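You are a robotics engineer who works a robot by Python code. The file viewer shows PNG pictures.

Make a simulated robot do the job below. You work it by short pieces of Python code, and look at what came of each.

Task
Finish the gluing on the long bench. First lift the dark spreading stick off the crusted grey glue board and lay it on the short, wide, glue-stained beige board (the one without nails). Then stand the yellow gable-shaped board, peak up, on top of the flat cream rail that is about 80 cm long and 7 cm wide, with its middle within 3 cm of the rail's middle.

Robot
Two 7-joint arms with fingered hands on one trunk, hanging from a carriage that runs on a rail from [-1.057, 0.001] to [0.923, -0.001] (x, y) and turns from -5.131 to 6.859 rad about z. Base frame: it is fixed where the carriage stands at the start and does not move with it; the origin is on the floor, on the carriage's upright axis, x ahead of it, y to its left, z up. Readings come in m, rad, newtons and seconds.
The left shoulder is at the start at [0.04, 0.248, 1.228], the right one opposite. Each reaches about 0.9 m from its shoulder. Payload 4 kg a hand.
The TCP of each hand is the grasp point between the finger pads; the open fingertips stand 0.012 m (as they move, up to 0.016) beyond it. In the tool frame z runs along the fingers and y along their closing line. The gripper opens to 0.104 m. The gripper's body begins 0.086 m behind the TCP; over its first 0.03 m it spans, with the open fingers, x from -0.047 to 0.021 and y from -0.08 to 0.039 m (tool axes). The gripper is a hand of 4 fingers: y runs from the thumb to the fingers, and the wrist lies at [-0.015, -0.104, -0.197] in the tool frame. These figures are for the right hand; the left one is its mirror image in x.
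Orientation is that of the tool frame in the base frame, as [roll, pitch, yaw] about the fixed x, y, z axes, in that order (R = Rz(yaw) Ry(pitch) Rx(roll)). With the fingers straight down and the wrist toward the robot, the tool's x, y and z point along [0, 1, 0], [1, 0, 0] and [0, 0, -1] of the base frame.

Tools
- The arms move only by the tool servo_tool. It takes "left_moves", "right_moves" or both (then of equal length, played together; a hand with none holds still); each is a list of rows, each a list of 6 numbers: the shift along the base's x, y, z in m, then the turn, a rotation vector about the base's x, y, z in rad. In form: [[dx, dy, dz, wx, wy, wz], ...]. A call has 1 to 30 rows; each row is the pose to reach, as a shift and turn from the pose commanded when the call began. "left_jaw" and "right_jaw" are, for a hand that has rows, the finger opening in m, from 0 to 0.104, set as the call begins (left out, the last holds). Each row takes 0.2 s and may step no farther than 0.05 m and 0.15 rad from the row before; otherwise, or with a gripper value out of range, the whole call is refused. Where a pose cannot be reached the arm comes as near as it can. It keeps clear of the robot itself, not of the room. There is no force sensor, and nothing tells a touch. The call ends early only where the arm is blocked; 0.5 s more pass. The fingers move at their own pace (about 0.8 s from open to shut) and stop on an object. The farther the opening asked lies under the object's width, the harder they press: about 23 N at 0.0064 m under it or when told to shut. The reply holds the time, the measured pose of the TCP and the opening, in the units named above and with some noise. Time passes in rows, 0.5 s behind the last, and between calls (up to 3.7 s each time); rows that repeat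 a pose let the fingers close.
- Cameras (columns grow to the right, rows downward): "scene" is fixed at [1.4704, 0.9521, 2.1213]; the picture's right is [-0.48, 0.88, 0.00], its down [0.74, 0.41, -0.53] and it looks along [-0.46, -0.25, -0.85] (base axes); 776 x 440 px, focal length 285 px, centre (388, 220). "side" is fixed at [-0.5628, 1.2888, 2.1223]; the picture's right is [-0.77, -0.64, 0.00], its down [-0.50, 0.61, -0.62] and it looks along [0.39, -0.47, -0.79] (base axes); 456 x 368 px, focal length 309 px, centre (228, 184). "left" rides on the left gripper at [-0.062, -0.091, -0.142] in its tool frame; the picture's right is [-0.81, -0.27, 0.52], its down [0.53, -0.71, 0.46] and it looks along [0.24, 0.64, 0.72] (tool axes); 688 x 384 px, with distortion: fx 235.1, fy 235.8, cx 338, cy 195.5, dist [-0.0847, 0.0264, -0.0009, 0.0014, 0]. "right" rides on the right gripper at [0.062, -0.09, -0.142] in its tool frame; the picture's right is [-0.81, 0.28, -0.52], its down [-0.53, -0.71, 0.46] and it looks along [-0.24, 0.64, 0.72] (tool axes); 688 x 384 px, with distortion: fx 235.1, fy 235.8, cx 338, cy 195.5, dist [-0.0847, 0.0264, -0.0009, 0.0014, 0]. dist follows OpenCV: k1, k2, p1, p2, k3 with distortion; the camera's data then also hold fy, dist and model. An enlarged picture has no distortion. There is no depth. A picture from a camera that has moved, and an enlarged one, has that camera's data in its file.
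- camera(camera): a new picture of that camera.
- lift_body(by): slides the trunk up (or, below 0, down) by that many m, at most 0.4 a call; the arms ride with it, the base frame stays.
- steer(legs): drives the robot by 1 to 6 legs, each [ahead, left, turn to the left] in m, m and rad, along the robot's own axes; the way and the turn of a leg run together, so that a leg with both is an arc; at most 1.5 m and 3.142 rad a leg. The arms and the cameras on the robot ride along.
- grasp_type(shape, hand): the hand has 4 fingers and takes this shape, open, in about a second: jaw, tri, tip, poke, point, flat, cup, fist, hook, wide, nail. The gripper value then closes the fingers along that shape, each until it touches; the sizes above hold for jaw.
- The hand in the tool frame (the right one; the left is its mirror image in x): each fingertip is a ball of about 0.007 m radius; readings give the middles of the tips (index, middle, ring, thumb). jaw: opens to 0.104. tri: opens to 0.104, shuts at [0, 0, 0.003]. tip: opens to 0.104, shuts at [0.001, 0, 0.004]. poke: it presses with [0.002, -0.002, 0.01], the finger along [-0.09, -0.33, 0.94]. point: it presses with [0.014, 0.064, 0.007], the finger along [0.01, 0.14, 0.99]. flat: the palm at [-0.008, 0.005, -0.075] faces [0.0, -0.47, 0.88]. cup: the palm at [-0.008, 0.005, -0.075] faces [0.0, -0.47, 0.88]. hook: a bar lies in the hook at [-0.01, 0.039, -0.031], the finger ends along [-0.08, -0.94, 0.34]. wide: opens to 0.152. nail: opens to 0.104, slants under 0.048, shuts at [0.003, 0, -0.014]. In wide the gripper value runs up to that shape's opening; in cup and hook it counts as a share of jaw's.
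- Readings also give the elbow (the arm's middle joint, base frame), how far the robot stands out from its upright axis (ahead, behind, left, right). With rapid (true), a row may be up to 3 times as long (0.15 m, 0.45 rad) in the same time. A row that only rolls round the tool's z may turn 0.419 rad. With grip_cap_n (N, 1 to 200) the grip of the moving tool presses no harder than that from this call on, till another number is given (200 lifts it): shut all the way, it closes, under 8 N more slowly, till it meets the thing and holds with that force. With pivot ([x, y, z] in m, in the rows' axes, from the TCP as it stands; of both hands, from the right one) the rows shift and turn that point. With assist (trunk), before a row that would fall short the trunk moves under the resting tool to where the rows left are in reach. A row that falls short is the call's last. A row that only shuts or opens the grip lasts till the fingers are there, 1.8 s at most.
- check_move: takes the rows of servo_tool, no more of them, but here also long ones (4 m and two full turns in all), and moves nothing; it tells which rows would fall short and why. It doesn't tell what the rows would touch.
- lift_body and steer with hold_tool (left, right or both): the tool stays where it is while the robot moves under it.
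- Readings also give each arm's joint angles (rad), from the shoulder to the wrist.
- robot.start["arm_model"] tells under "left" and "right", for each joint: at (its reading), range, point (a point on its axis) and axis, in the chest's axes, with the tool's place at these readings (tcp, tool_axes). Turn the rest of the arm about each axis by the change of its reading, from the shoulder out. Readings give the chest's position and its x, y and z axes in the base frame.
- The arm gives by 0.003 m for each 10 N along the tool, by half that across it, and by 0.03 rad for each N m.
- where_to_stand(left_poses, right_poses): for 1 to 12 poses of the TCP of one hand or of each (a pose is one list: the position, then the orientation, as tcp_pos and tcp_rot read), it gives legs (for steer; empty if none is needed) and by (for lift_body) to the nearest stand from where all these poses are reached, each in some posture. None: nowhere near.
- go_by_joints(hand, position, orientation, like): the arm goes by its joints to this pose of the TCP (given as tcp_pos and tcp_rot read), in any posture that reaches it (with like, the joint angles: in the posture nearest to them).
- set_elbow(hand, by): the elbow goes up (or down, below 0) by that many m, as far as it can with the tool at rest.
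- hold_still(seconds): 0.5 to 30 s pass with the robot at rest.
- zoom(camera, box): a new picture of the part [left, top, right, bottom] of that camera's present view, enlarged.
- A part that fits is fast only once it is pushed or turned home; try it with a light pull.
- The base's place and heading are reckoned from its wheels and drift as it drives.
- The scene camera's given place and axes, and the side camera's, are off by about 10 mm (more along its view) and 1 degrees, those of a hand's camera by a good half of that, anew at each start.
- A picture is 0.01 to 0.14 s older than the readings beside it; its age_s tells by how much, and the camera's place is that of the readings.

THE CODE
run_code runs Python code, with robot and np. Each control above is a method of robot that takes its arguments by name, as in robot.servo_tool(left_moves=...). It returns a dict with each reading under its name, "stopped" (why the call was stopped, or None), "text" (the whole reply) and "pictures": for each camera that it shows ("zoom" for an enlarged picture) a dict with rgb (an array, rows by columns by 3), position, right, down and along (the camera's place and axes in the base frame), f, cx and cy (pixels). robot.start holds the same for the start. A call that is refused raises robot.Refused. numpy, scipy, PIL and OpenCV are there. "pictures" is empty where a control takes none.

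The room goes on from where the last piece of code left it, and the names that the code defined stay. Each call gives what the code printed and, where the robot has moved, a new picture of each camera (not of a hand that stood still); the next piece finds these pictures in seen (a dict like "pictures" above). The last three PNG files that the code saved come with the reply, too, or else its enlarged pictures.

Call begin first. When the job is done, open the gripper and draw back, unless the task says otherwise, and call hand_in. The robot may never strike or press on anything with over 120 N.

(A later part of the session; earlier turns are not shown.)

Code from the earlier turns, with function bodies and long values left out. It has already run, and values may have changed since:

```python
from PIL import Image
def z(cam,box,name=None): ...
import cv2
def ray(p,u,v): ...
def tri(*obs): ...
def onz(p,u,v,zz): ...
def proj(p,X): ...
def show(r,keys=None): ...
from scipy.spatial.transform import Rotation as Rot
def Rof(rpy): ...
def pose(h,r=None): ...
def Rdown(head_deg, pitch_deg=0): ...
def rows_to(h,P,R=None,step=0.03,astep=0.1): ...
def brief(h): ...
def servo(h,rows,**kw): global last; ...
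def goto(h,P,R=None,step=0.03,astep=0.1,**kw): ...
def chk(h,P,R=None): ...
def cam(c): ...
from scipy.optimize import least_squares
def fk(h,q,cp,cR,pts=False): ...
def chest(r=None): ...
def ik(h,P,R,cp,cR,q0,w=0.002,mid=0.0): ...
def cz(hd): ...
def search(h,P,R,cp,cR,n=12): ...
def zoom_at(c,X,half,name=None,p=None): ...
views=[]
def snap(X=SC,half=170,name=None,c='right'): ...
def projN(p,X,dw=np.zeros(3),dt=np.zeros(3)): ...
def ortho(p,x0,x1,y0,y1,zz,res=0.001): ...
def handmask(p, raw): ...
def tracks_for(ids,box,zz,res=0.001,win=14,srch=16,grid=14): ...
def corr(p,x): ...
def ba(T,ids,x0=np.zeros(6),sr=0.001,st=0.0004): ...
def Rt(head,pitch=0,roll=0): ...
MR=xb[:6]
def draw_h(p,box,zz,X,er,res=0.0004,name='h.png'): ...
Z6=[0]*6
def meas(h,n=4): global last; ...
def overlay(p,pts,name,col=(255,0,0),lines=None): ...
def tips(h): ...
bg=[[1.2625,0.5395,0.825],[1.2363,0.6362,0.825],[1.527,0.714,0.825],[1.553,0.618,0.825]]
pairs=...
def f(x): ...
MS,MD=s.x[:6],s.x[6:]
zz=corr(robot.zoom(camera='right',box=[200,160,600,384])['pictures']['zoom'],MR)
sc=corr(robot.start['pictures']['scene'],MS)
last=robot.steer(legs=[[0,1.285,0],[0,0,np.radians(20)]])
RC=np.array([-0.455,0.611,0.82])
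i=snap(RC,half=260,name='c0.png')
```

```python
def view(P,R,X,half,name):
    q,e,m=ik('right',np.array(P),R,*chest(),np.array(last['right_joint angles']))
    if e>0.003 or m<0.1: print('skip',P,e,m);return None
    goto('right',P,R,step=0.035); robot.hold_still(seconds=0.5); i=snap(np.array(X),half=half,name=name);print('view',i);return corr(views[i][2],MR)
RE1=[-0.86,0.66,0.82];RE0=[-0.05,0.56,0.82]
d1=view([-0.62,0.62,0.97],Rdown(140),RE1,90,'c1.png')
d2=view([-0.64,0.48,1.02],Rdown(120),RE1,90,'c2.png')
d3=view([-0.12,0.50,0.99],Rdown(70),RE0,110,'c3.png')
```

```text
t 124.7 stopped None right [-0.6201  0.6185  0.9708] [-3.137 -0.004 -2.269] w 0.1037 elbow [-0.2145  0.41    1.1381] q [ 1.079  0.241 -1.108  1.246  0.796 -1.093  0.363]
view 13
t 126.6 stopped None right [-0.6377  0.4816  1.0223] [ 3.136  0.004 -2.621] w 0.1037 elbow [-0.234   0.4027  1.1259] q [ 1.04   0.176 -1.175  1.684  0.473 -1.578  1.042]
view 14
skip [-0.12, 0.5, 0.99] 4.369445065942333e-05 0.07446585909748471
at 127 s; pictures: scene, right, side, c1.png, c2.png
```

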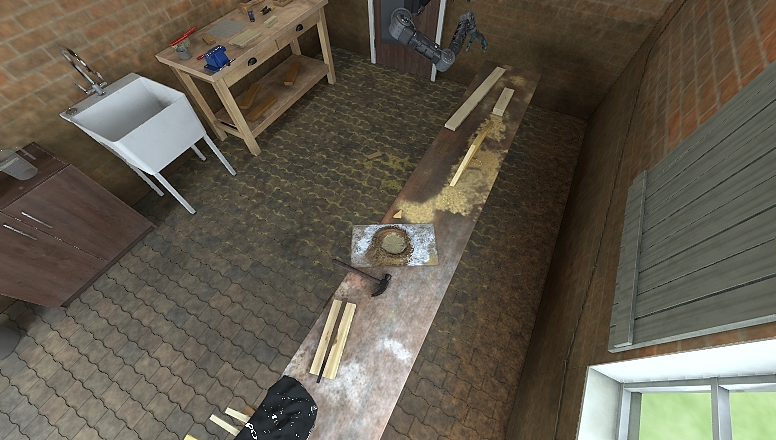

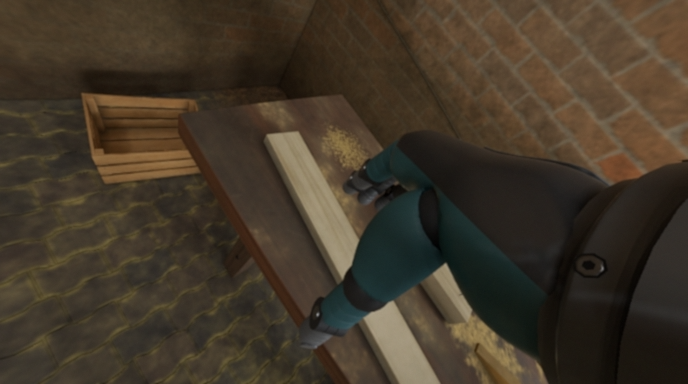

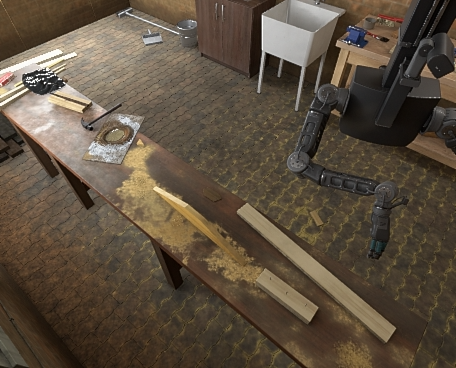

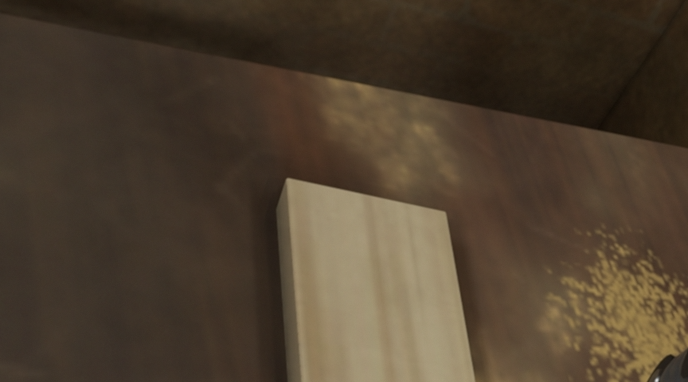

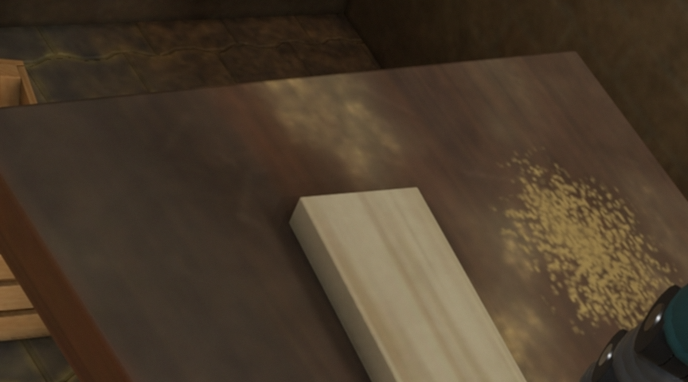

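```python
d4=view([0.08,0.56,1.02],Rdown(120),[-0.1,0.66,0.82],160,'c4.png')
d5=view([0.22,0.68,1.05],Rdown(105),[0.05,0.77,0.87],200,'c5.png')
d6=view([0.16,0.58,1.07],Rdown(45),[0.2,0.77,0.85],200,'c6.png')
```

```text
t 131.7 stopped None right [0.076  0.5593 1.0164] [-3.141  0.    -2.618] w 0.1037 elbow [0.1521 0.1493 1.3491] q [ 0.897  2.    -1.311  1.785  2.196 -0.602 -0.688]
view 15
t 133.8 stopped None right [0.2232 0.6835 1.0532] [ 3.142 -0.003 -2.874] w 0.1037 elbow [0.129  0.2608 1.2668] q [ 0.953  1.559 -1.019  0.913  2.011 -0.99  -0.705]
view 16
t 136.9 stopped None right [0.1585 0.5755 1.069 ] [3.138 0.004 2.348] w 0.1037 elbow [0.1393 0.1609 1.386 ] q [ 0.649  2.047 -0.993  1.868  1.183 -0.955  1.353]
view 17
at 137 s; pictures: scene, right, side, c4.png, c5.png, c6.png
```

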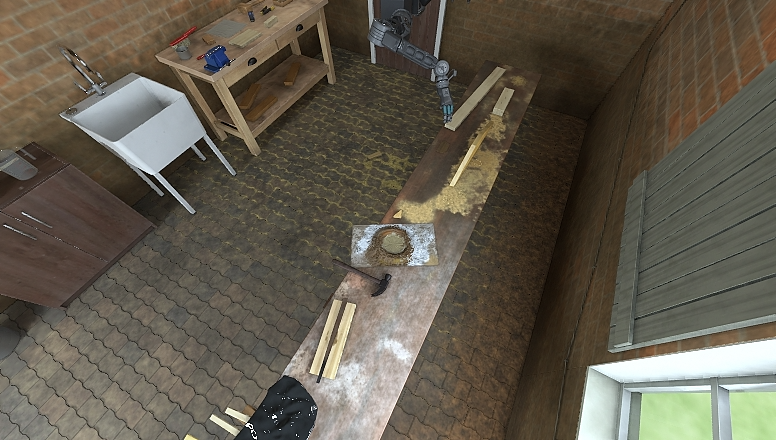

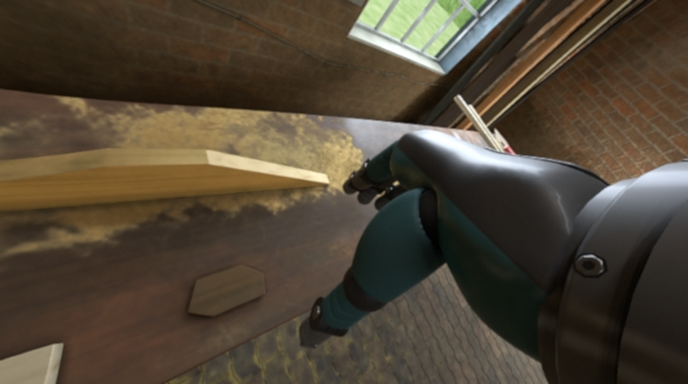

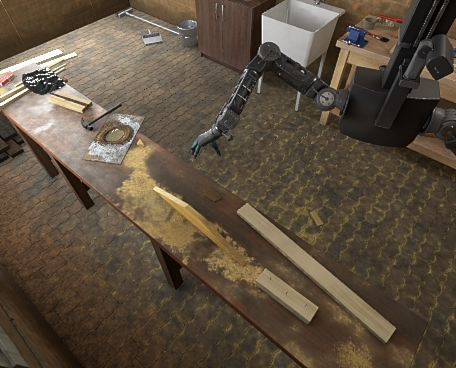

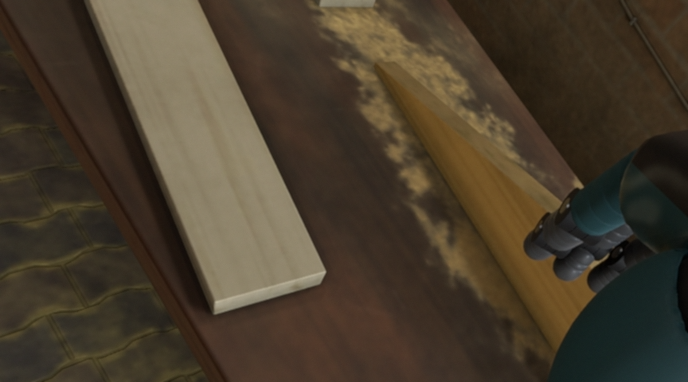

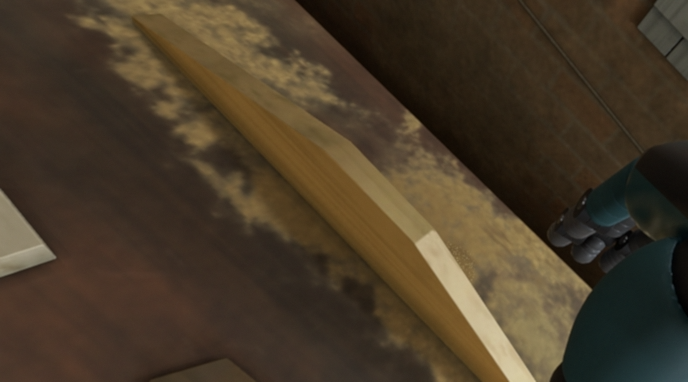

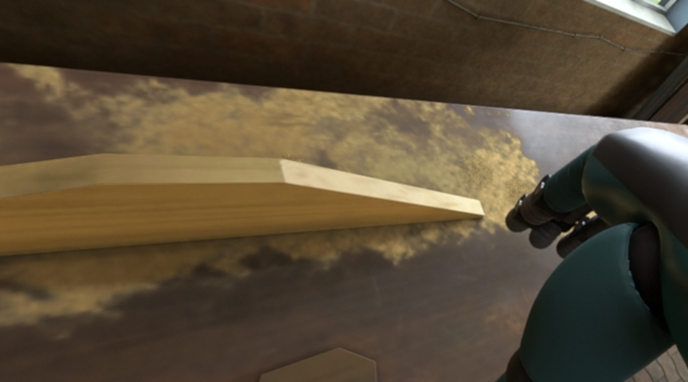

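```python
r17=corr(views[17][1],MR);r12=corr(views[12][1],MR);z12=corr(views[12][2],MR)
print('rail far',tri((d1,287,178),(d2,302,197)),tri((d1,446,211),(d2,417,187)),'bottom',tri((d1,277,207),(d2,291,220)))
print('rail near',tri((d4,326,271),(d5,56,256),(r17,63,343)),onz(d4,215,301,0.822),onz(d4,326,271,0.822),'bottom',onz(d4,215,314,0.8),onz(d4,321,285,0.8))
print('gable peak R',tri((d5,415,242),(d6,286,182)),tri((d5,435,230),(d6,280,159)))
print('gable peak L',tri((d5,320,146),(d6,105,184)),tri((d5,350,142),(d6,106,153)))
print('gable left end',tri((d4,375,64),(d5,133,17)),onz(d4,375,64,0.81),onz(d4,394,63,0.81),onz(d5,133,17,0.81),onz(d5,159,13,0.81))
print('gable right end',onz(d6,484,213,0.81),onz(d6,479,200,0.81),onz(d6,483,217,0.80))
print('base line',[onz(d6,*a,0.8) for a in[(5,255),(250,235)]],[onz(d5,*a,0.8) for a in[(477,379),(300,196)]])
d7=view([0.27,0.64,1.0],Rdown(70),[0.28,0.76,0.83],190,'c7.png')
d8=view([-0.06,0.70,1.02],Rdown(95),[-0.15,0.78,0.83],160,'c8.png')
```

```text
rail far (array([-0.867 ,  0.6316,  0.8234]), [0.0003, 0.0003]) (array([-0.8588,  0.7055,  0.8221]), [0.0001, 0.0001]) bottom (array([-0.8673,  0.6315,  0.804 ]), [0.0004, 0.0004])
rail near (array([-0.0467,  0.6015,  0.8141]), [0.0055, 0.0037, 0.0021]) [-0.0591  0.5275  0.822 ] [-0.0494  0.6011  0.822 ] bottom [-0.0585  0.5282  0.8   ] [-0.0478  0.6011  0.8   ]
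gable peak R (array([0.1257, 0.7594, 0.9   ]), [0.0009, 0.0009]) (array([0.1272, 0.7866, 0.8947]), [0.0005, 0.0005])
gable peak L (array([0.0186, 0.7562, 0.9128]), [0.0007, 0.0007]) (array([0.0197, 0.7876, 0.9022]), [0.0, 0.0])
gable left end (array([-0.2541,  0.7824,  0.8028]), [0.0006, 0.0006]) [-0.2468  0.7751  0.81  ] [-0.2458  0.7993  0.81  ] [-0.2469  0.7792  0.81  ] [-0.2481  0.8026  0.81  ]
gable right end [0.3901 0.7466 0.81  ] [0.3913 0.7687 0.81  ] [0.3937 0.745  0.8   ]
base line [array([-0.0531,  0.7696,  0.8   ]), array([0.1032, 0.7616, 0.8   ])] [array([0.2612, 0.7504, 0.8   ]), array([-0.0066,  0.7654,  0.8   ])]
t 138.9 stopped None right [0.2701 0.6412 0.9987] [-3.139 -0.005  2.798] w 0.1037 elbow [0.1473 0.2202 1.3055] q [ 0.717  1.751 -1.154  1.194  1.759 -0.595  0.18 ]
view 18
t 141.9 stopped None right [-0.0596  0.7007  1.0196] [-3.135  0.007 -3.058] w 0.1037 elbow [0.1194 0.2856 1.2437] q [ 0.766  1.449 -0.84   1.682  1.138 -0.955  0.578]
view 19
at 142 s; pictures: scene, right, side, c7.png, c8.png
```

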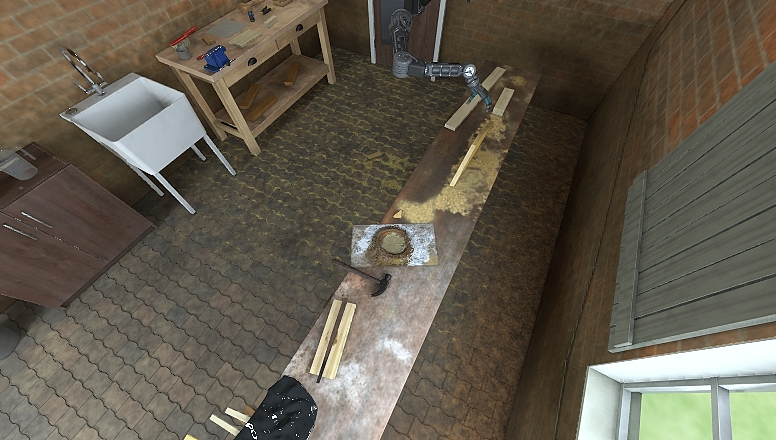

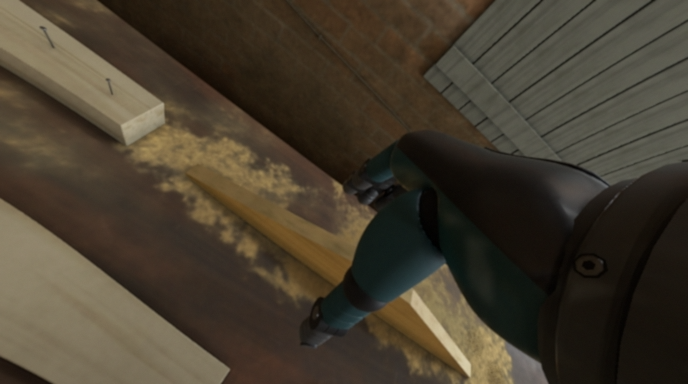

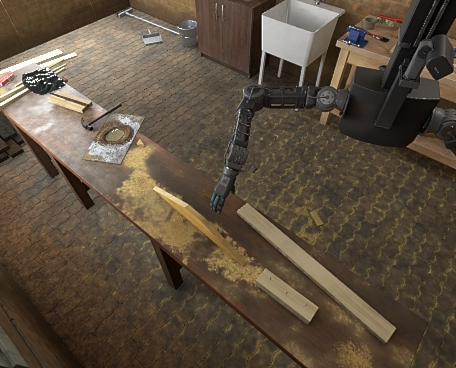

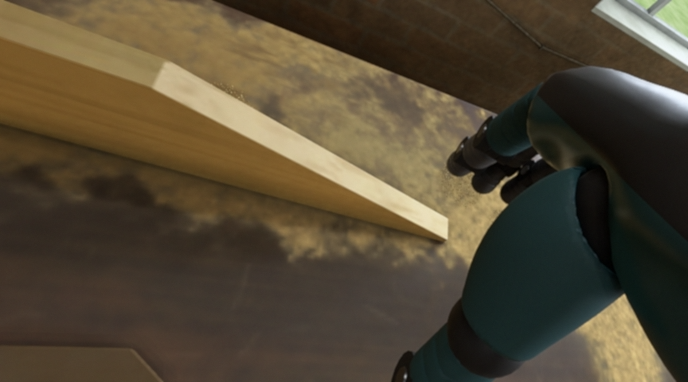

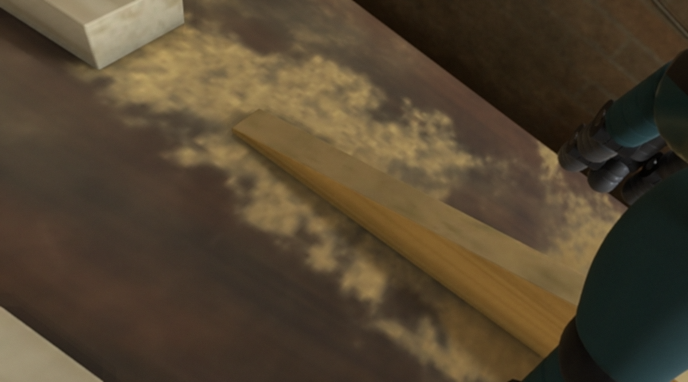

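```python
r19=corr(views[19][1],MR)
print('peak R',tri((d5,415,242),(d6,286,182),(d7,153,88),(r19,411,304)),tri((d5,435,230),(d6,280,159),(d7,165,61),(r19,415,290)))
print('left end',tri((d4,375,64),(d5,133,17),(d8,233,127)),tri((d4,394,63),(d5,159,13),(d8,261,109)))
print('right end',tri((d6,484,213),(d7,447,237),(r19,469,377)),onz(d7,447,237,0.808),onz(d7,448,218,0.808))
print('rail near',tri((d4,326,271),(d5,56,256),(r19,230,370)),onz(r19,230,370,0.822),onz(d5,56,256,0.822),onz(r17,63,343,0.822))
def gable_lines(c,ang,zb,L=0.645,t=0.0235,H=0.098,top=0.116,he=0.008):
    a=np.array([np.cos(ang),np.sin(ang),0]);n=np.array([-a[1],a[0],0]);c=np.array([c[0],c[1],zb])
    prof=[(-L/2,0),(-L/2,he),(-top/2,H),(top/2,H),(L/2,he),(L/2,0)];Ls=[]
    P=lambda k,s:c+a*prof[k][0]+n*s*t/2+[0,0,prof[k][1]]
    for k in range(6):
        Ls+=[(P(k,-1),P((k+1)%6,-1)),(P(k,-1),P(k,1))]
        if k in(1,2,3):Ls.append((P(k,1),P(k+1,1)))
    return Ls
GCn=np.array([0.0715,0.7745]);GA=np.radians(-3.1)
for k,d in enumerate([d5,d7,d8]): overlay(d,[],'c%d.png'%k,lines=gable_lines(GCn,GA,0.8))
```

```text
peak R (array([0.1258, 0.7601, 0.8985]), [0.0011, 0.0007, 0.0008, 0.0004]) (array([0.1268, 0.7825, 0.9002]), [0.0017, 0.0009, 0.0015, 0.0009])
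left end (array([-0.2523,  0.7815,  0.8044]), [0.0009, 0.0007, 0.0007]) (array([-0.2486,  0.8034,  0.8082]), [0.0016, 0.001, 0.0015])
right end (array([0.3943, 0.7482, 0.8044]), [0.001, 0.0008, 0.0018]) [0.3924 0.7473 0.808 ] [0.3945 0.77   0.808 ]
rail near (array([-0.0469,  0.6016,  0.8149]), [0.0049, 0.0044, 0.0011]) [-0.0479  0.6009  0.822 ] [-0.0377  0.6006  0.822 ] [-0.0432  0.5992  0.822 ]
at 142 s; pictures: c0.png, c1.png, c2.png
```

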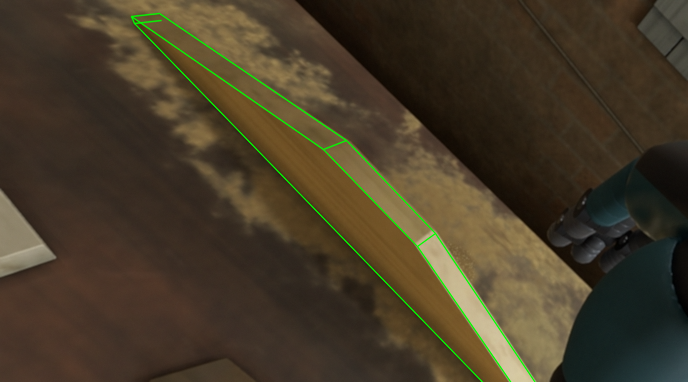

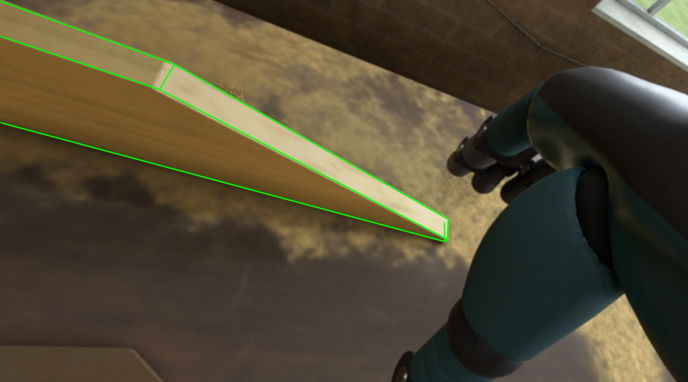

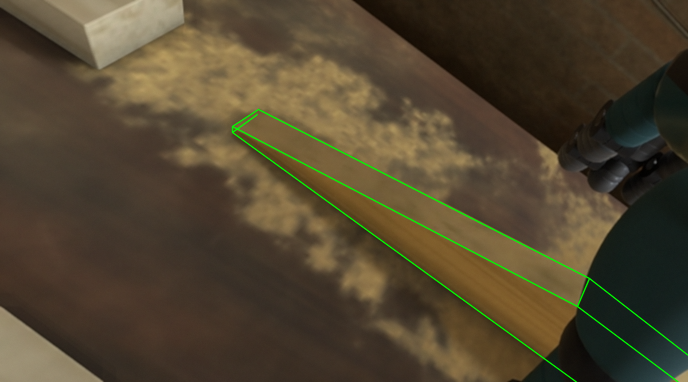

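```python
GCn=np.array([0.0705,0.7752]);GA=np.radians(-3.0)
GP=np.array([0.068,0.7755]);Rg=Rdown(87)
chk('right',[GP[0],GP[1],0.872],Rg)
goto('right',[GP[0],GP[1],0.96],Rg,step=0.02,right_jaw=0.07)
meas('right',3)
goto('right',[GP[0],GP[1],0.90],Rg,step=0.012)
meas('right',3)
goto('right',[GP[0],GP[1],0.872],Rg,step=0.008)
meas('right',3);print(np.array(tips('right')))
zz=corr(robot.zoom(camera='right',box=[100,100,560,384])['pictures']['zoom'],MR);overlay(zz,tips('right'),'p1.png',lines=gable_lines(GCn,GA,0.8))
sD=z('side',[140,170,280,290],'p3.png');sS=z('scene',[430,100,520,195],'p2.png')
```

```text
every row is in reach
right fingertips at the last pose, as now bent (base frame): [[0.065, 0.833, 0.87], [0.082, 0.833, 0.869], [0.098, 0.833, 0.873], [0.065, 0.715, 0.871]]
t 144.5 stopped None right [0.0681 0.7751 0.96  ] [ 3.137 -0.005  3.09 ] w 0.0703 elbow [0.085  0.3194 1.2008] q [ 0.813  1.25  -0.853  1.08   1.265 -0.813  0.206]
t 147.4 stopped None right [0.0685 0.7753 0.9007] [-3.139 -0.002  3.091] w 0.0704 elbow [0.0711 0.3282 1.1782] q [ 0.756  1.168 -0.864  0.976  1.26  -0.719  0.169]
t 150.1 stopped None right [0.0673 0.7761 0.8733] [-3.14  -0.002  3.091] w 0.0704 elbow [0.0594 0.3326 1.1628] q [ 0.737  1.115 -0.862  0.906  1.267 -0.674  0.133]
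[[0.0629 0.815  0.8705]
 [0.0809 0.8157 0.8691]
 [0.0958 0.8157 0.8737]
 [0.0652 0.7319 0.8714]]
{'position': array([-0.5628,  1.2888,  2.1223]), 'right': array([-0.7708, -0.6371,  0.    ]), 'down': array([-0.502 ,  0.6074, -0.6157]), 'along': array([ 0.3922, -0.4745, -0.788 ]), 'f': 946.2, 'cx': 283.2, 'cy': 42.9, 'age_s': 0.04} (368, 456, 3)
{'position': array([1.4704, 0.9521, 2.1213]), 'right': array([-0.4801,  0.8772,  0.    ]), 'down': array([ 0.745 ,  0.4077, -0.528 ]), 'along': array([-0.4632, -0.2535, -0.8492]), 'f': 1320.1, 'cx': -14.9, 'cy': 555.8, 'age_s': 0.034} (440, 776, 3)
at 152 s; pictures: scene, right, side, p1.png, p3.png, p2.png
```

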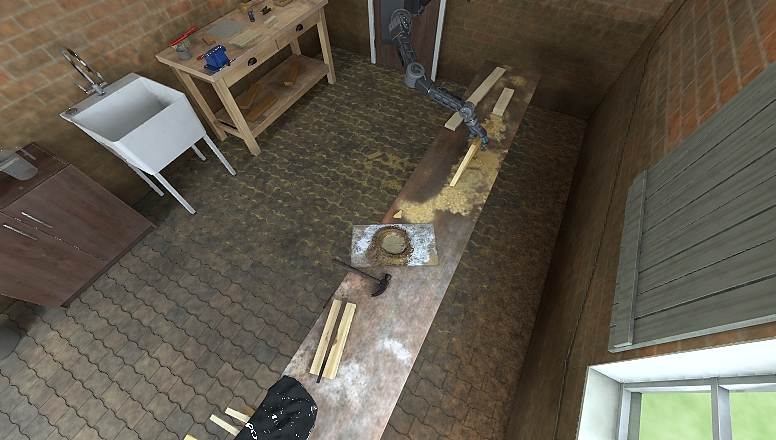

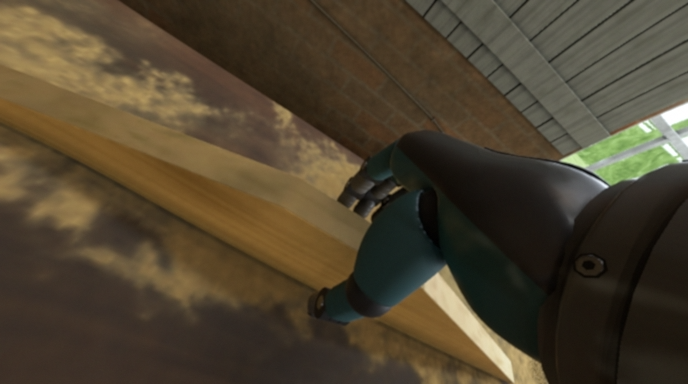

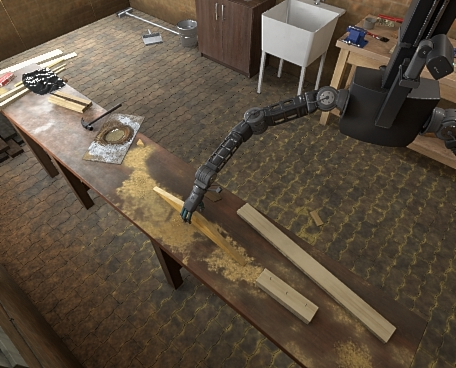

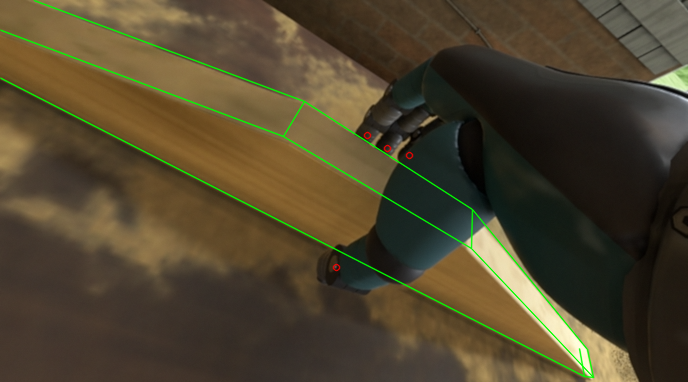

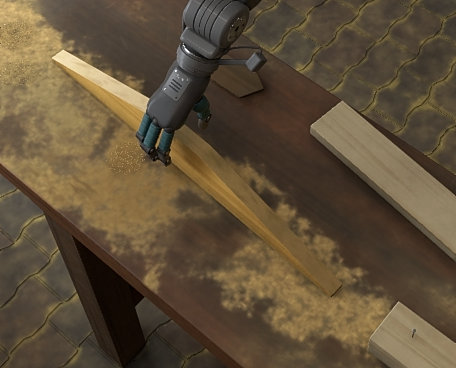

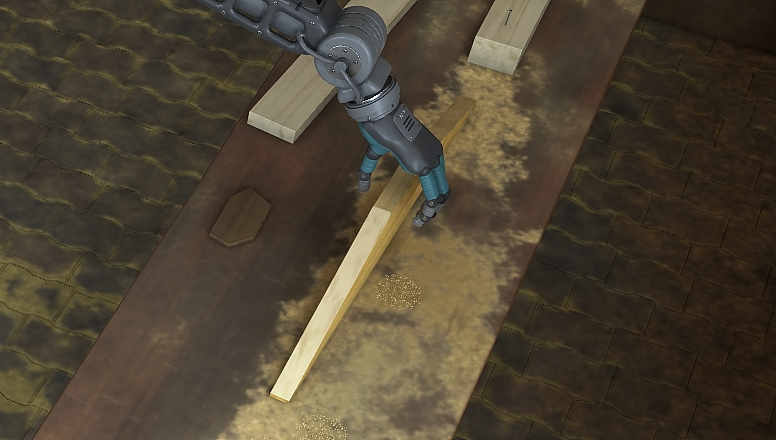

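```python
servo('right',[Z6]*2,right_jaw=0.036)
servo('right',[Z6],right_jaw=0.0,grip_cap_n=6)
last=robot.hold_still(seconds=0.7);print(last['right_width'],last['right_fingertips'])
servo('right',[Z6]*3,grip_cap_n=25)
print(last['right_fingertips'])
meas('right',3);pg,Rgm=pose('right')
k0=corr(robot.zoom(camera='right',box=[0,30,560,384])['pictures']['zoom'],MR);overlay(k0,tips('right'),'p0.png',lines=gable_lines(GCn,GA,0.8))
servo('right',[[0,0,0.003*(i+1),0,0,0] for i in range(5)])
meas('right',3);print(last['right_fingertips']);p,R=pose('right')
k1=corr(robot.zoom(camera='right',box=[0,30,560,384])['pictures']['zoom'],MR);overlay(k1,tips('right'),'p1.png',lines=gable_lines(GCn,GA,0.8+p[2]-pg[2]))
sD=z('side',[140,170,280,290]);overlay(corr(sD,MD),[],'p3.png',lines=gable_lines(GCn,GA,0.8+p[2]-pg[2]))
```

```text
t 153.1 stopped None right [0.0669 0.7742 0.8737] [-3.14   0.     3.091] w 0.036 elbow [0.0583 0.335  1.1696] q [ 0.733  1.121 -0.862  0.913  1.265 -0.672  0.138]
t 154.2 stopped None right [0.0668 0.7745 0.8739] [-3.14  -0.001  3.091] w 0.0235 elbow [0.0583 0.335  1.1696] q [ 0.733  1.119 -0.862  0.911  1.267 -0.672  0.134]
0.0231 [[0.0064, 0.0177, 0.0039], [-0.0118, 0.0188, 0.0044], [-0.0281, 0.0175, -0.0001], [-0.0003, -0.0181, 0.0029]]
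t 155.6 stopped None right [0.0666 0.7748 0.8737] [-3.14  -0.001  3.091] w 0.0209 elbow [0.06   0.3327 1.168 ] q [ 0.735  1.117 -0.862  0.909  1.269 -0.672  0.131]
[[0.0063, 0.0163, 0.0025], [-0.0105, 0.0178, 0.004], [-0.0271, 0.017, 0.0003], [-0.0005, -0.0177, 0.0036]]
t 159.3 stopped None right [0.0682 0.7747 0.8876] [-3.138 -0.001  3.091] w 0.0196 elbow [0.0682 0.3285 1.1727] q [ 0.74   1.145 -0.855  0.948  1.26  -0.7    0.154]
[[0.006, 0.0168, 0.0038], [-0.0099, 0.0179, 0.0034], [-0.0274, 0.0174, -0.0008], [0.0011, -0.0171, 0.0033]]
{'position': array([-0.5628,  1.2888,  2.1223]), 'right': array([-0.7708, -0.6371,  0.    ]), 'down': array([-0.502 ,  0.6074, -0.6157]), 'along': array([ 0.3922, -0.4745, -0.788 ]), 'f': 946.2, 'cx': 283.2, 'cy': 42.9, 'age_s': 0.033} (368, 456, 3)
at 161 s; pictures: scene, right, side, p0.png, p1.png, p3.png
```

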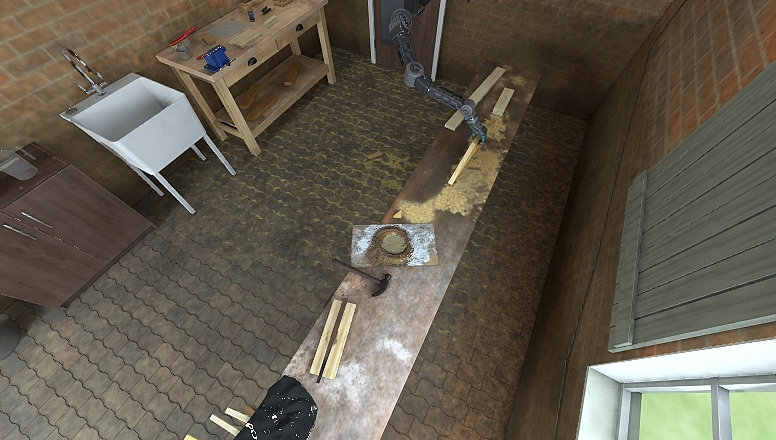

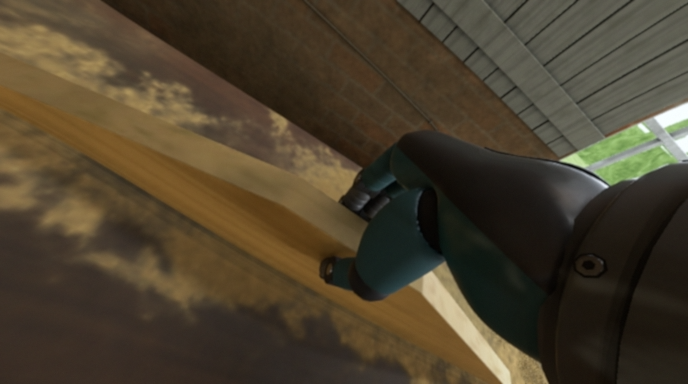

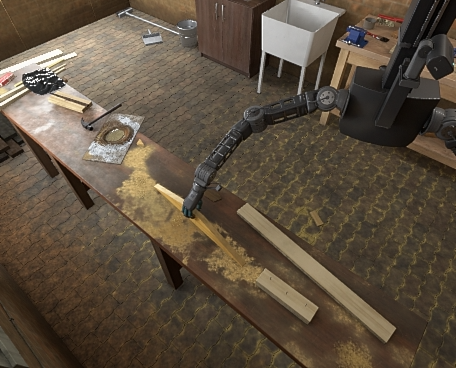

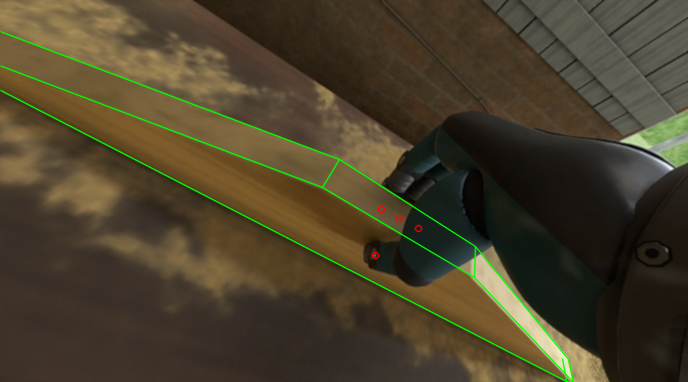

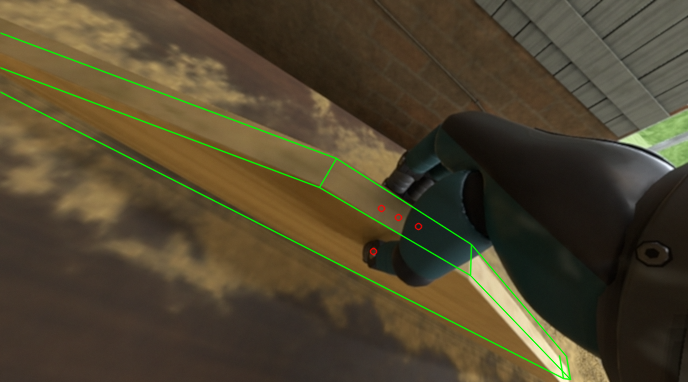

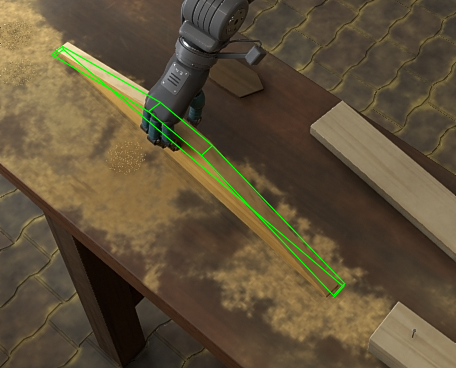

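```python
servo('right',[[0,0,0.008*(i+1),0,0,0] for i in range(9)])
meas('right',3);print(last['right_fingertips']);p,R=pose('right')
sD=robot.zoom(camera='side',box=[140,160,270,270])['pictures']['zoom'];Image.fromarray(cv2.resize(sD['rgb'],None,fx=2,fy=2,interpolation=cv2.INTER_CUBIC)).save('p3.png')
sS=z('scene',[430,95,520,190],'p2.png')
k1=corr(robot.zoom(camera='right',box=[0,30,560,384])['pictures']['zoom'],MR);Image.fromarray(k1['rgb']).save('p1.png')
```

```text
t 162.9 stopped None right [0.0686 0.7749 0.9608] [-3.138 -0.001  3.091] w 0.0193 elbow [0.0829 0.3208 1.204 ] q [ 0.813  1.243 -0.846  1.075  1.255 -0.826  0.202]
[[0.006, 0.0168, 0.0038], [-0.0109, 0.0172, 0.0037], [-0.0269, 0.0182, 0.0002], [-0.0008, -0.0182, 0.0025]]
{'position': array([1.4704, 0.9521, 2.1213]), 'right': array([-0.4801,  0.8772,  0.    ]), 'down': array([ 0.745 ,  0.4077, -0.528 ]), 'along': array([-0.4632, -0.2535, -0.8492]), 'f': 1320.1, 'cx': -14.9, 'cy': 578.9, 'age_s': 0.048} (440, 776, 3)
at 164 s; pictures: scene, right, side, p3.png, p2.png, p1.png
```

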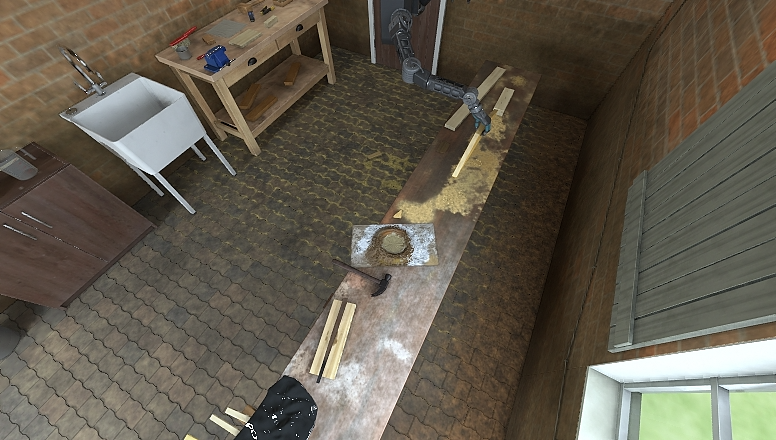

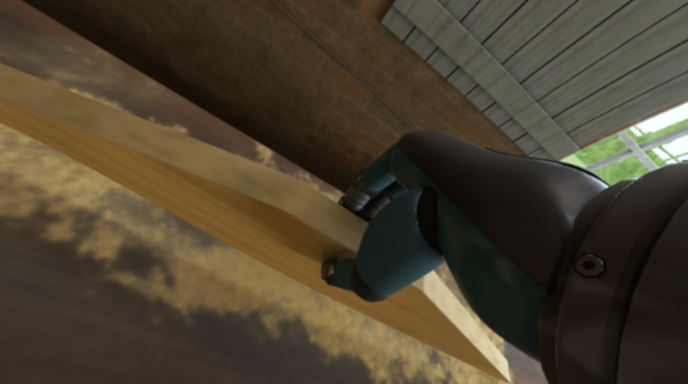

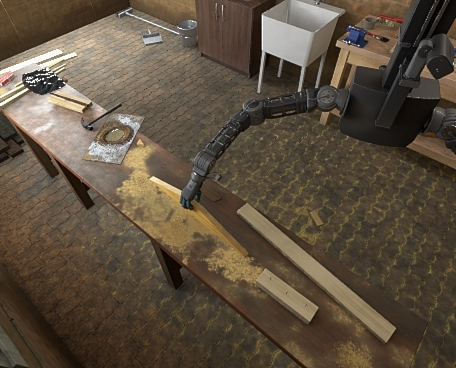

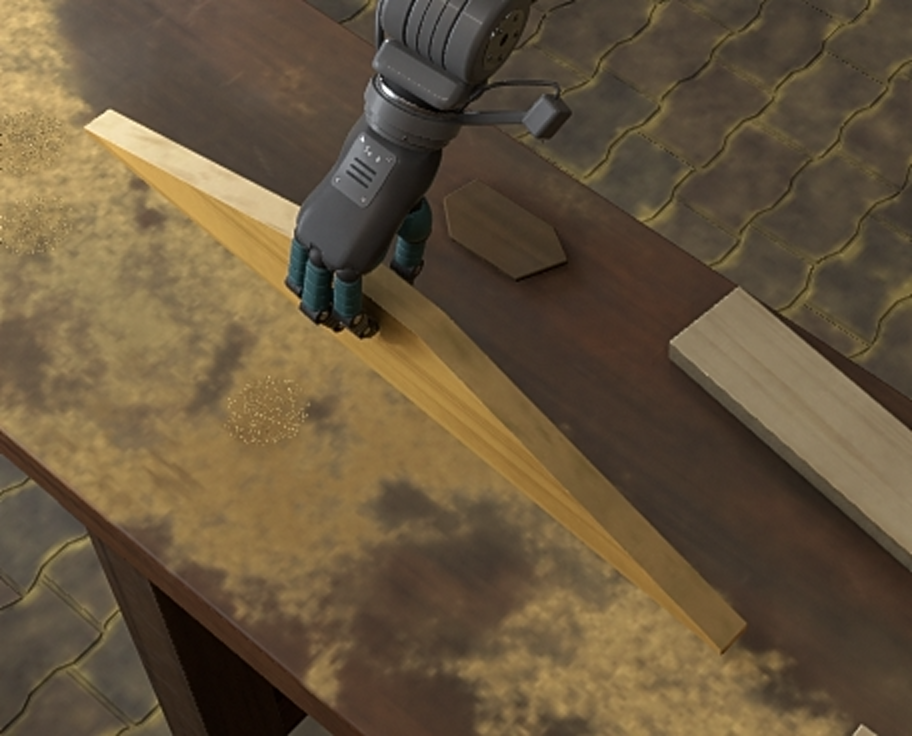

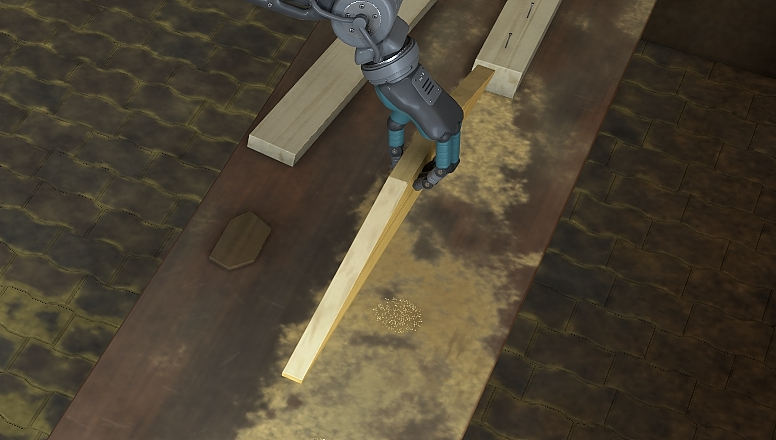

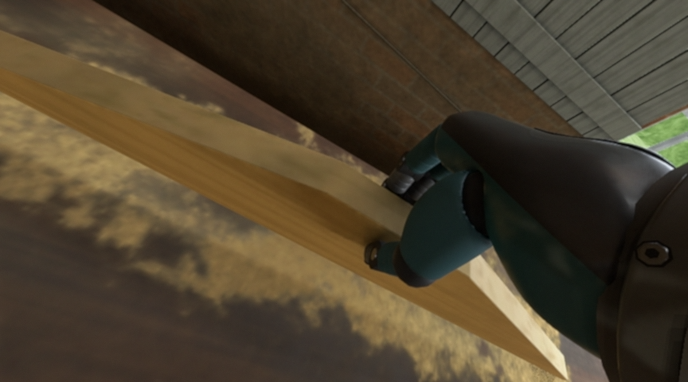

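```python
K=[[0.3924,0.7473,0.807],[0.394,0.7703,0.807],[0.1258,0.7601,0.899],[0.1268,0.7828,0.899],[-0.2505,0.7805,0.807],[-0.2492,0.8036,0.807],[-0.0585,0.528,0.822],[-0.0485,0.601,0.822],[-0.867,0.6316,0.822],[-0.8588,0.7055,0.822]]
def refit(j,x0):
    f=lambda x:np.r_[np.concatenate([projN(corr(pr[j][0],x),np.array(X))[0]-pr[j][1:] for pr,X in zip(pairs,K)]),(x-x0)/([.005]*3+[.01]*3)]
    s=least_squares(f,x0,x_scale=0.01);print(s.x,np.round(s.fun,1));return s.x
MS2=refit(0,MS);MD2=refit(1,MD)
GL,GT,GH,GTOP,GE=0.644,0.023,0.099,0.110,0.007
gp={'Rn':(GL/2,-GT/2,GE),'Rf':(GL/2,GT/2,GE),'Ln':(-GL/2,-GT/2,GE),'Lf':(-GL/2,GT/2,GE),'PRn':(GTOP/2,-GT/2,GH),'PRf':(GTOP/2,GT/2,GH),'PLn':(-GTOP/2,-GT/2,GH),'PLf':(-GTOP/2,GT/2,GH),'Rnb':(GL/2,-GT/2,0),'Lnb':(-GL/2,-GT/2,0),'Rfb':(GL/2,GT/2,0),'Lfb':(-GL/2,GT/2,0)}
gp={k:np.array(v) for k,v in gp.items()}
def gW(x,k): return x[:3]+Rot.from_euler('xyz',x[3:]).apply(gp[k])
def fitg(pts,lns,x0):
    def f(x):
        r=[]
        for c,uv,k in pts: r+=list(projN(c,gW(x,k))[0]-uv)
        for c,uv,k1_,k2_ in lns:
            o,d=ray(c,*uv);a,b=gW(x,k1_),gW(x,k2_);n=np.cross(a-o,b-o);r.append(c['f']*(n@d)/np.linalg.norm(n)/1.5)
        return np.array(r)
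    s=least_squares(f,x0,x_scale=0.01);print('gable',s.x[:3],'rpy deg',np.degrees(s.x[3:]),np.round(s.fun,1));return s.x
def glines(x):
    E=[('Rn','Rf'),('Ln','Lf'),('PRn','PRf'),('PLn','PLf'),('Rn','PRn'),('Rf','PRf'),('Ln','PLn'),('Lf','PLf'),('PRn','PLn'),('PRf','PLf'),('Rnb','Lnb'),('Rfb','Lfb')]
    return [(gW(x,a),gW(x,b)) for a,b in E]
cS=corr(sS,MS2);cD=corr(sD,MD2)
xg=fitg([(cS,(282,373),'Rn'),(cS,(301,378),'Rf'),(cS,(388,177),'PRn'),(cS,(407,182),'PRf'),(cS,(477,65),'Ln'),(cS,(495,70),'Lf'),(cD,(54,54.5),'Rn'),(cD,(42,64),'Rf'),(cD,(373,311.5),'Ln'),(cD,(361.5,324.5),'Lf'),(k1,(467,276),'PRn'),(k1,(481,255),'PRf')],
 [(k1,(0,89),'Lnb','Rnb'),(k1,(300,235),'Lnb','Rnb'),(k1,(480,338),'Lnb','Rnb'),(k1,(0,31),'Lf','PLf'),(k1,(250,127),'Lf','PLf')],np.r_[0.07,0.775,0.887,0,0,-0.08])
p,R=pose('right');Rin=R.inv()*Rot.from_euler('xyz',xg[3:]);pin=R.inv().apply(xg[:3]-p);print(pin)
overlay(k1,[],'p1.png',lines=glines(xg));overlay(cS,[],'p2.png',lines=glines(xg))
```

```text
[-0.0045 -0.0069  0.0083 -0.008  -0.0002  0.0223] [ 0.6 -0.2  0.3  0.7 -0.4 -0.7 -0.8  0.3  0.5 -0.7  0.1  0.8 -0.5 -1.7  0.2  1.2  0.3 -0.2 -0.3  0.7 -0.   0.2  0.4  0.2 -0.1 -0.3]
[ 0.0047 -0.0036  0.0016  0.0019 -0.0031  0.0059] [-0.   0.3 -0.5  0.8  0.4 -1.2 -1.3 -0.2  1.2 -0.6  0.8  0.3 -0.  -0.6  0.7  0.7 -1.1 -0.8 -0.3  1.7  0.1 -0.2  0.8  0.3  0.5 -0.3]
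gable [0.0734 0.7759 0.8889] rpy deg [ 3.0981  0.779  -2.9495] [ 0.8 -0.3 -0.2  1.7 -2.6 -1.5 -3.6 -0.6  1.1 -0.2 -0.9 -0.6 -0.5  0.  -0.4 -1.5 -1.7 -0.  -1.9 -1.2  4.4  3.7 -7.1 -7.5  0.8 -3.   1.8  0.9 -0. ]
[-0.005   0.0015  0.0717]
at 164 s; pictures: p1.png, p2.png
```

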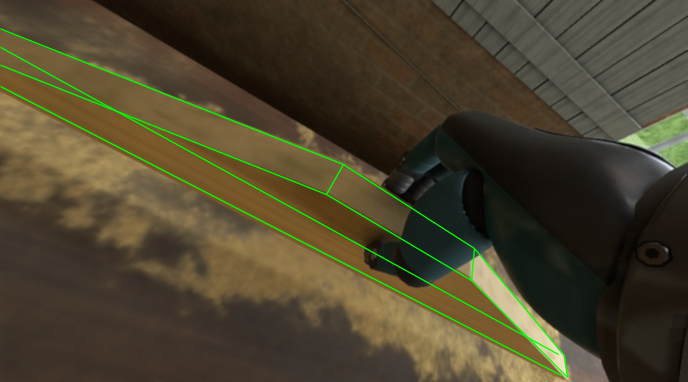

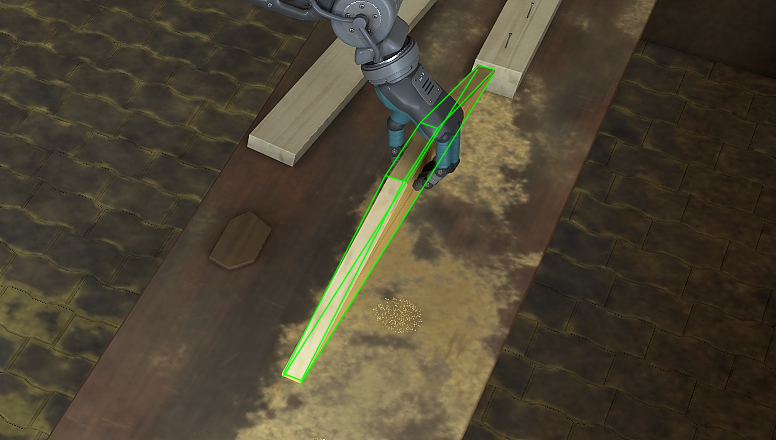

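```python
RCn=np.array([-0.4582,0.6165,0.822]);RA=np.radians(-7.3)
def toolfor(c,rpy=(0,0,RA)):
    Rt_=Rot.from_euler('xyz',rpy)*Rin.inv();return np.array(c)-Rt_.apply(pin),Rt_
Pt,Rtt=toolfor(RCn+[0,0,0.08],(np.radians(1),0,RA));print(Pt,Rtt.as_euler('xyz'))
chk('right',Pt,Rtt)
def smooth(h,P,R,n,**kw):
    p0,R0=pose(h);d=np.array(P)-p0;w=np.zeros(3) if R is None else (R*R0.inv()).as_rotvec()
    s=(1-np.cos(np.pi*np.arange(1,n+1)/n))/2
    return servo(h,[np.r_[d,w]*k for k in s],**kw)
smooth('right',[-0.04,0.63,0.975],None,16)
print(last['right_fingertips'])
smooth('right',Pt,Rtt,28)
Pt,Rtt=toolfor(RCn+[0,0,0.03],(np.radians(1),0,RA))
smooth('right',Pt,Rtt,8)
meas('right',3);print(last['right_fingertips'])
def looks():
    global sD,sS,k1,cS,cD
    sD=robot.zoom(camera='side',box=[228,190,408,350])['pictures']['zoom'];Image.fromarray(cv2.resize(sD['rgb'],None,fx=2,fy=2,interpolation=cv2.INTER_CUBIC)).save('p3.png')
    sS=robot.zoom(camera='scene',box=[430,58,520,136])['pictures']['zoom'];Image.fromarray(sS['rgb']).save('p2.png')
    k1=corr(robot.zoom(camera='right',box=[0,30,560,384])['pictures']['zoom'],MR);Image.fromarray(k1['rgb']).save('p1.png')
    cS=corr(sS,MS2);cD=corr(sD,MD2)
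looks()
```

```text
[-0.4639  0.6186  0.9736] [-3.1014  0.0126  3.0155]
every row is in reach
right fingertips at the last pose, as now bent (base frame): [[-0.468, 0.636, 0.968], [-0.451, 0.634, 0.968], [-0.435, 0.633, 0.972], [-0.466, 0.601, 0.971]]
t 168.0 stopped None right [-0.0401  0.6312  0.9745] [-3.14  -0.001  3.091] w 0.019 elbow [0.1391 0.242  1.2937] q [ 0.59   1.669 -0.929  1.918  0.97  -0.78   0.993]
[[0.006, 0.0168, 0.0038], [-0.0109, 0.0172, 0.0037], [-0.0274, 0.0169, -0.0002], [0.0002, -0.018, 0.0026]]
t 174.0 stopped None right [-0.4638  0.6181  0.9734] [-3.102  0.015  3.016] w 0.0196 elbow [-0.1316  0.4108  1.1225] q [ 1.002  0.48  -1.1    1.628  0.469 -1.669  1.351]
t 175.7 stopped None right [-0.4642  0.6176  0.9244] [-3.102  0.015  3.016] w 0.0197 elbow [-0.1317  0.4015  1.1078] q [ 0.949  0.473 -1.145  1.576  0.424 -1.58   1.384]
[[0.0065, 0.0171, 0.0036], [-0.0112, 0.0174, 0.0046], [-0.0275, 0.0162, 0.0008], [0.0002, -0.018, 0.0026]]
at 177 s; pictures: scene, right, side, p3.png, p2.png, p1.png
```

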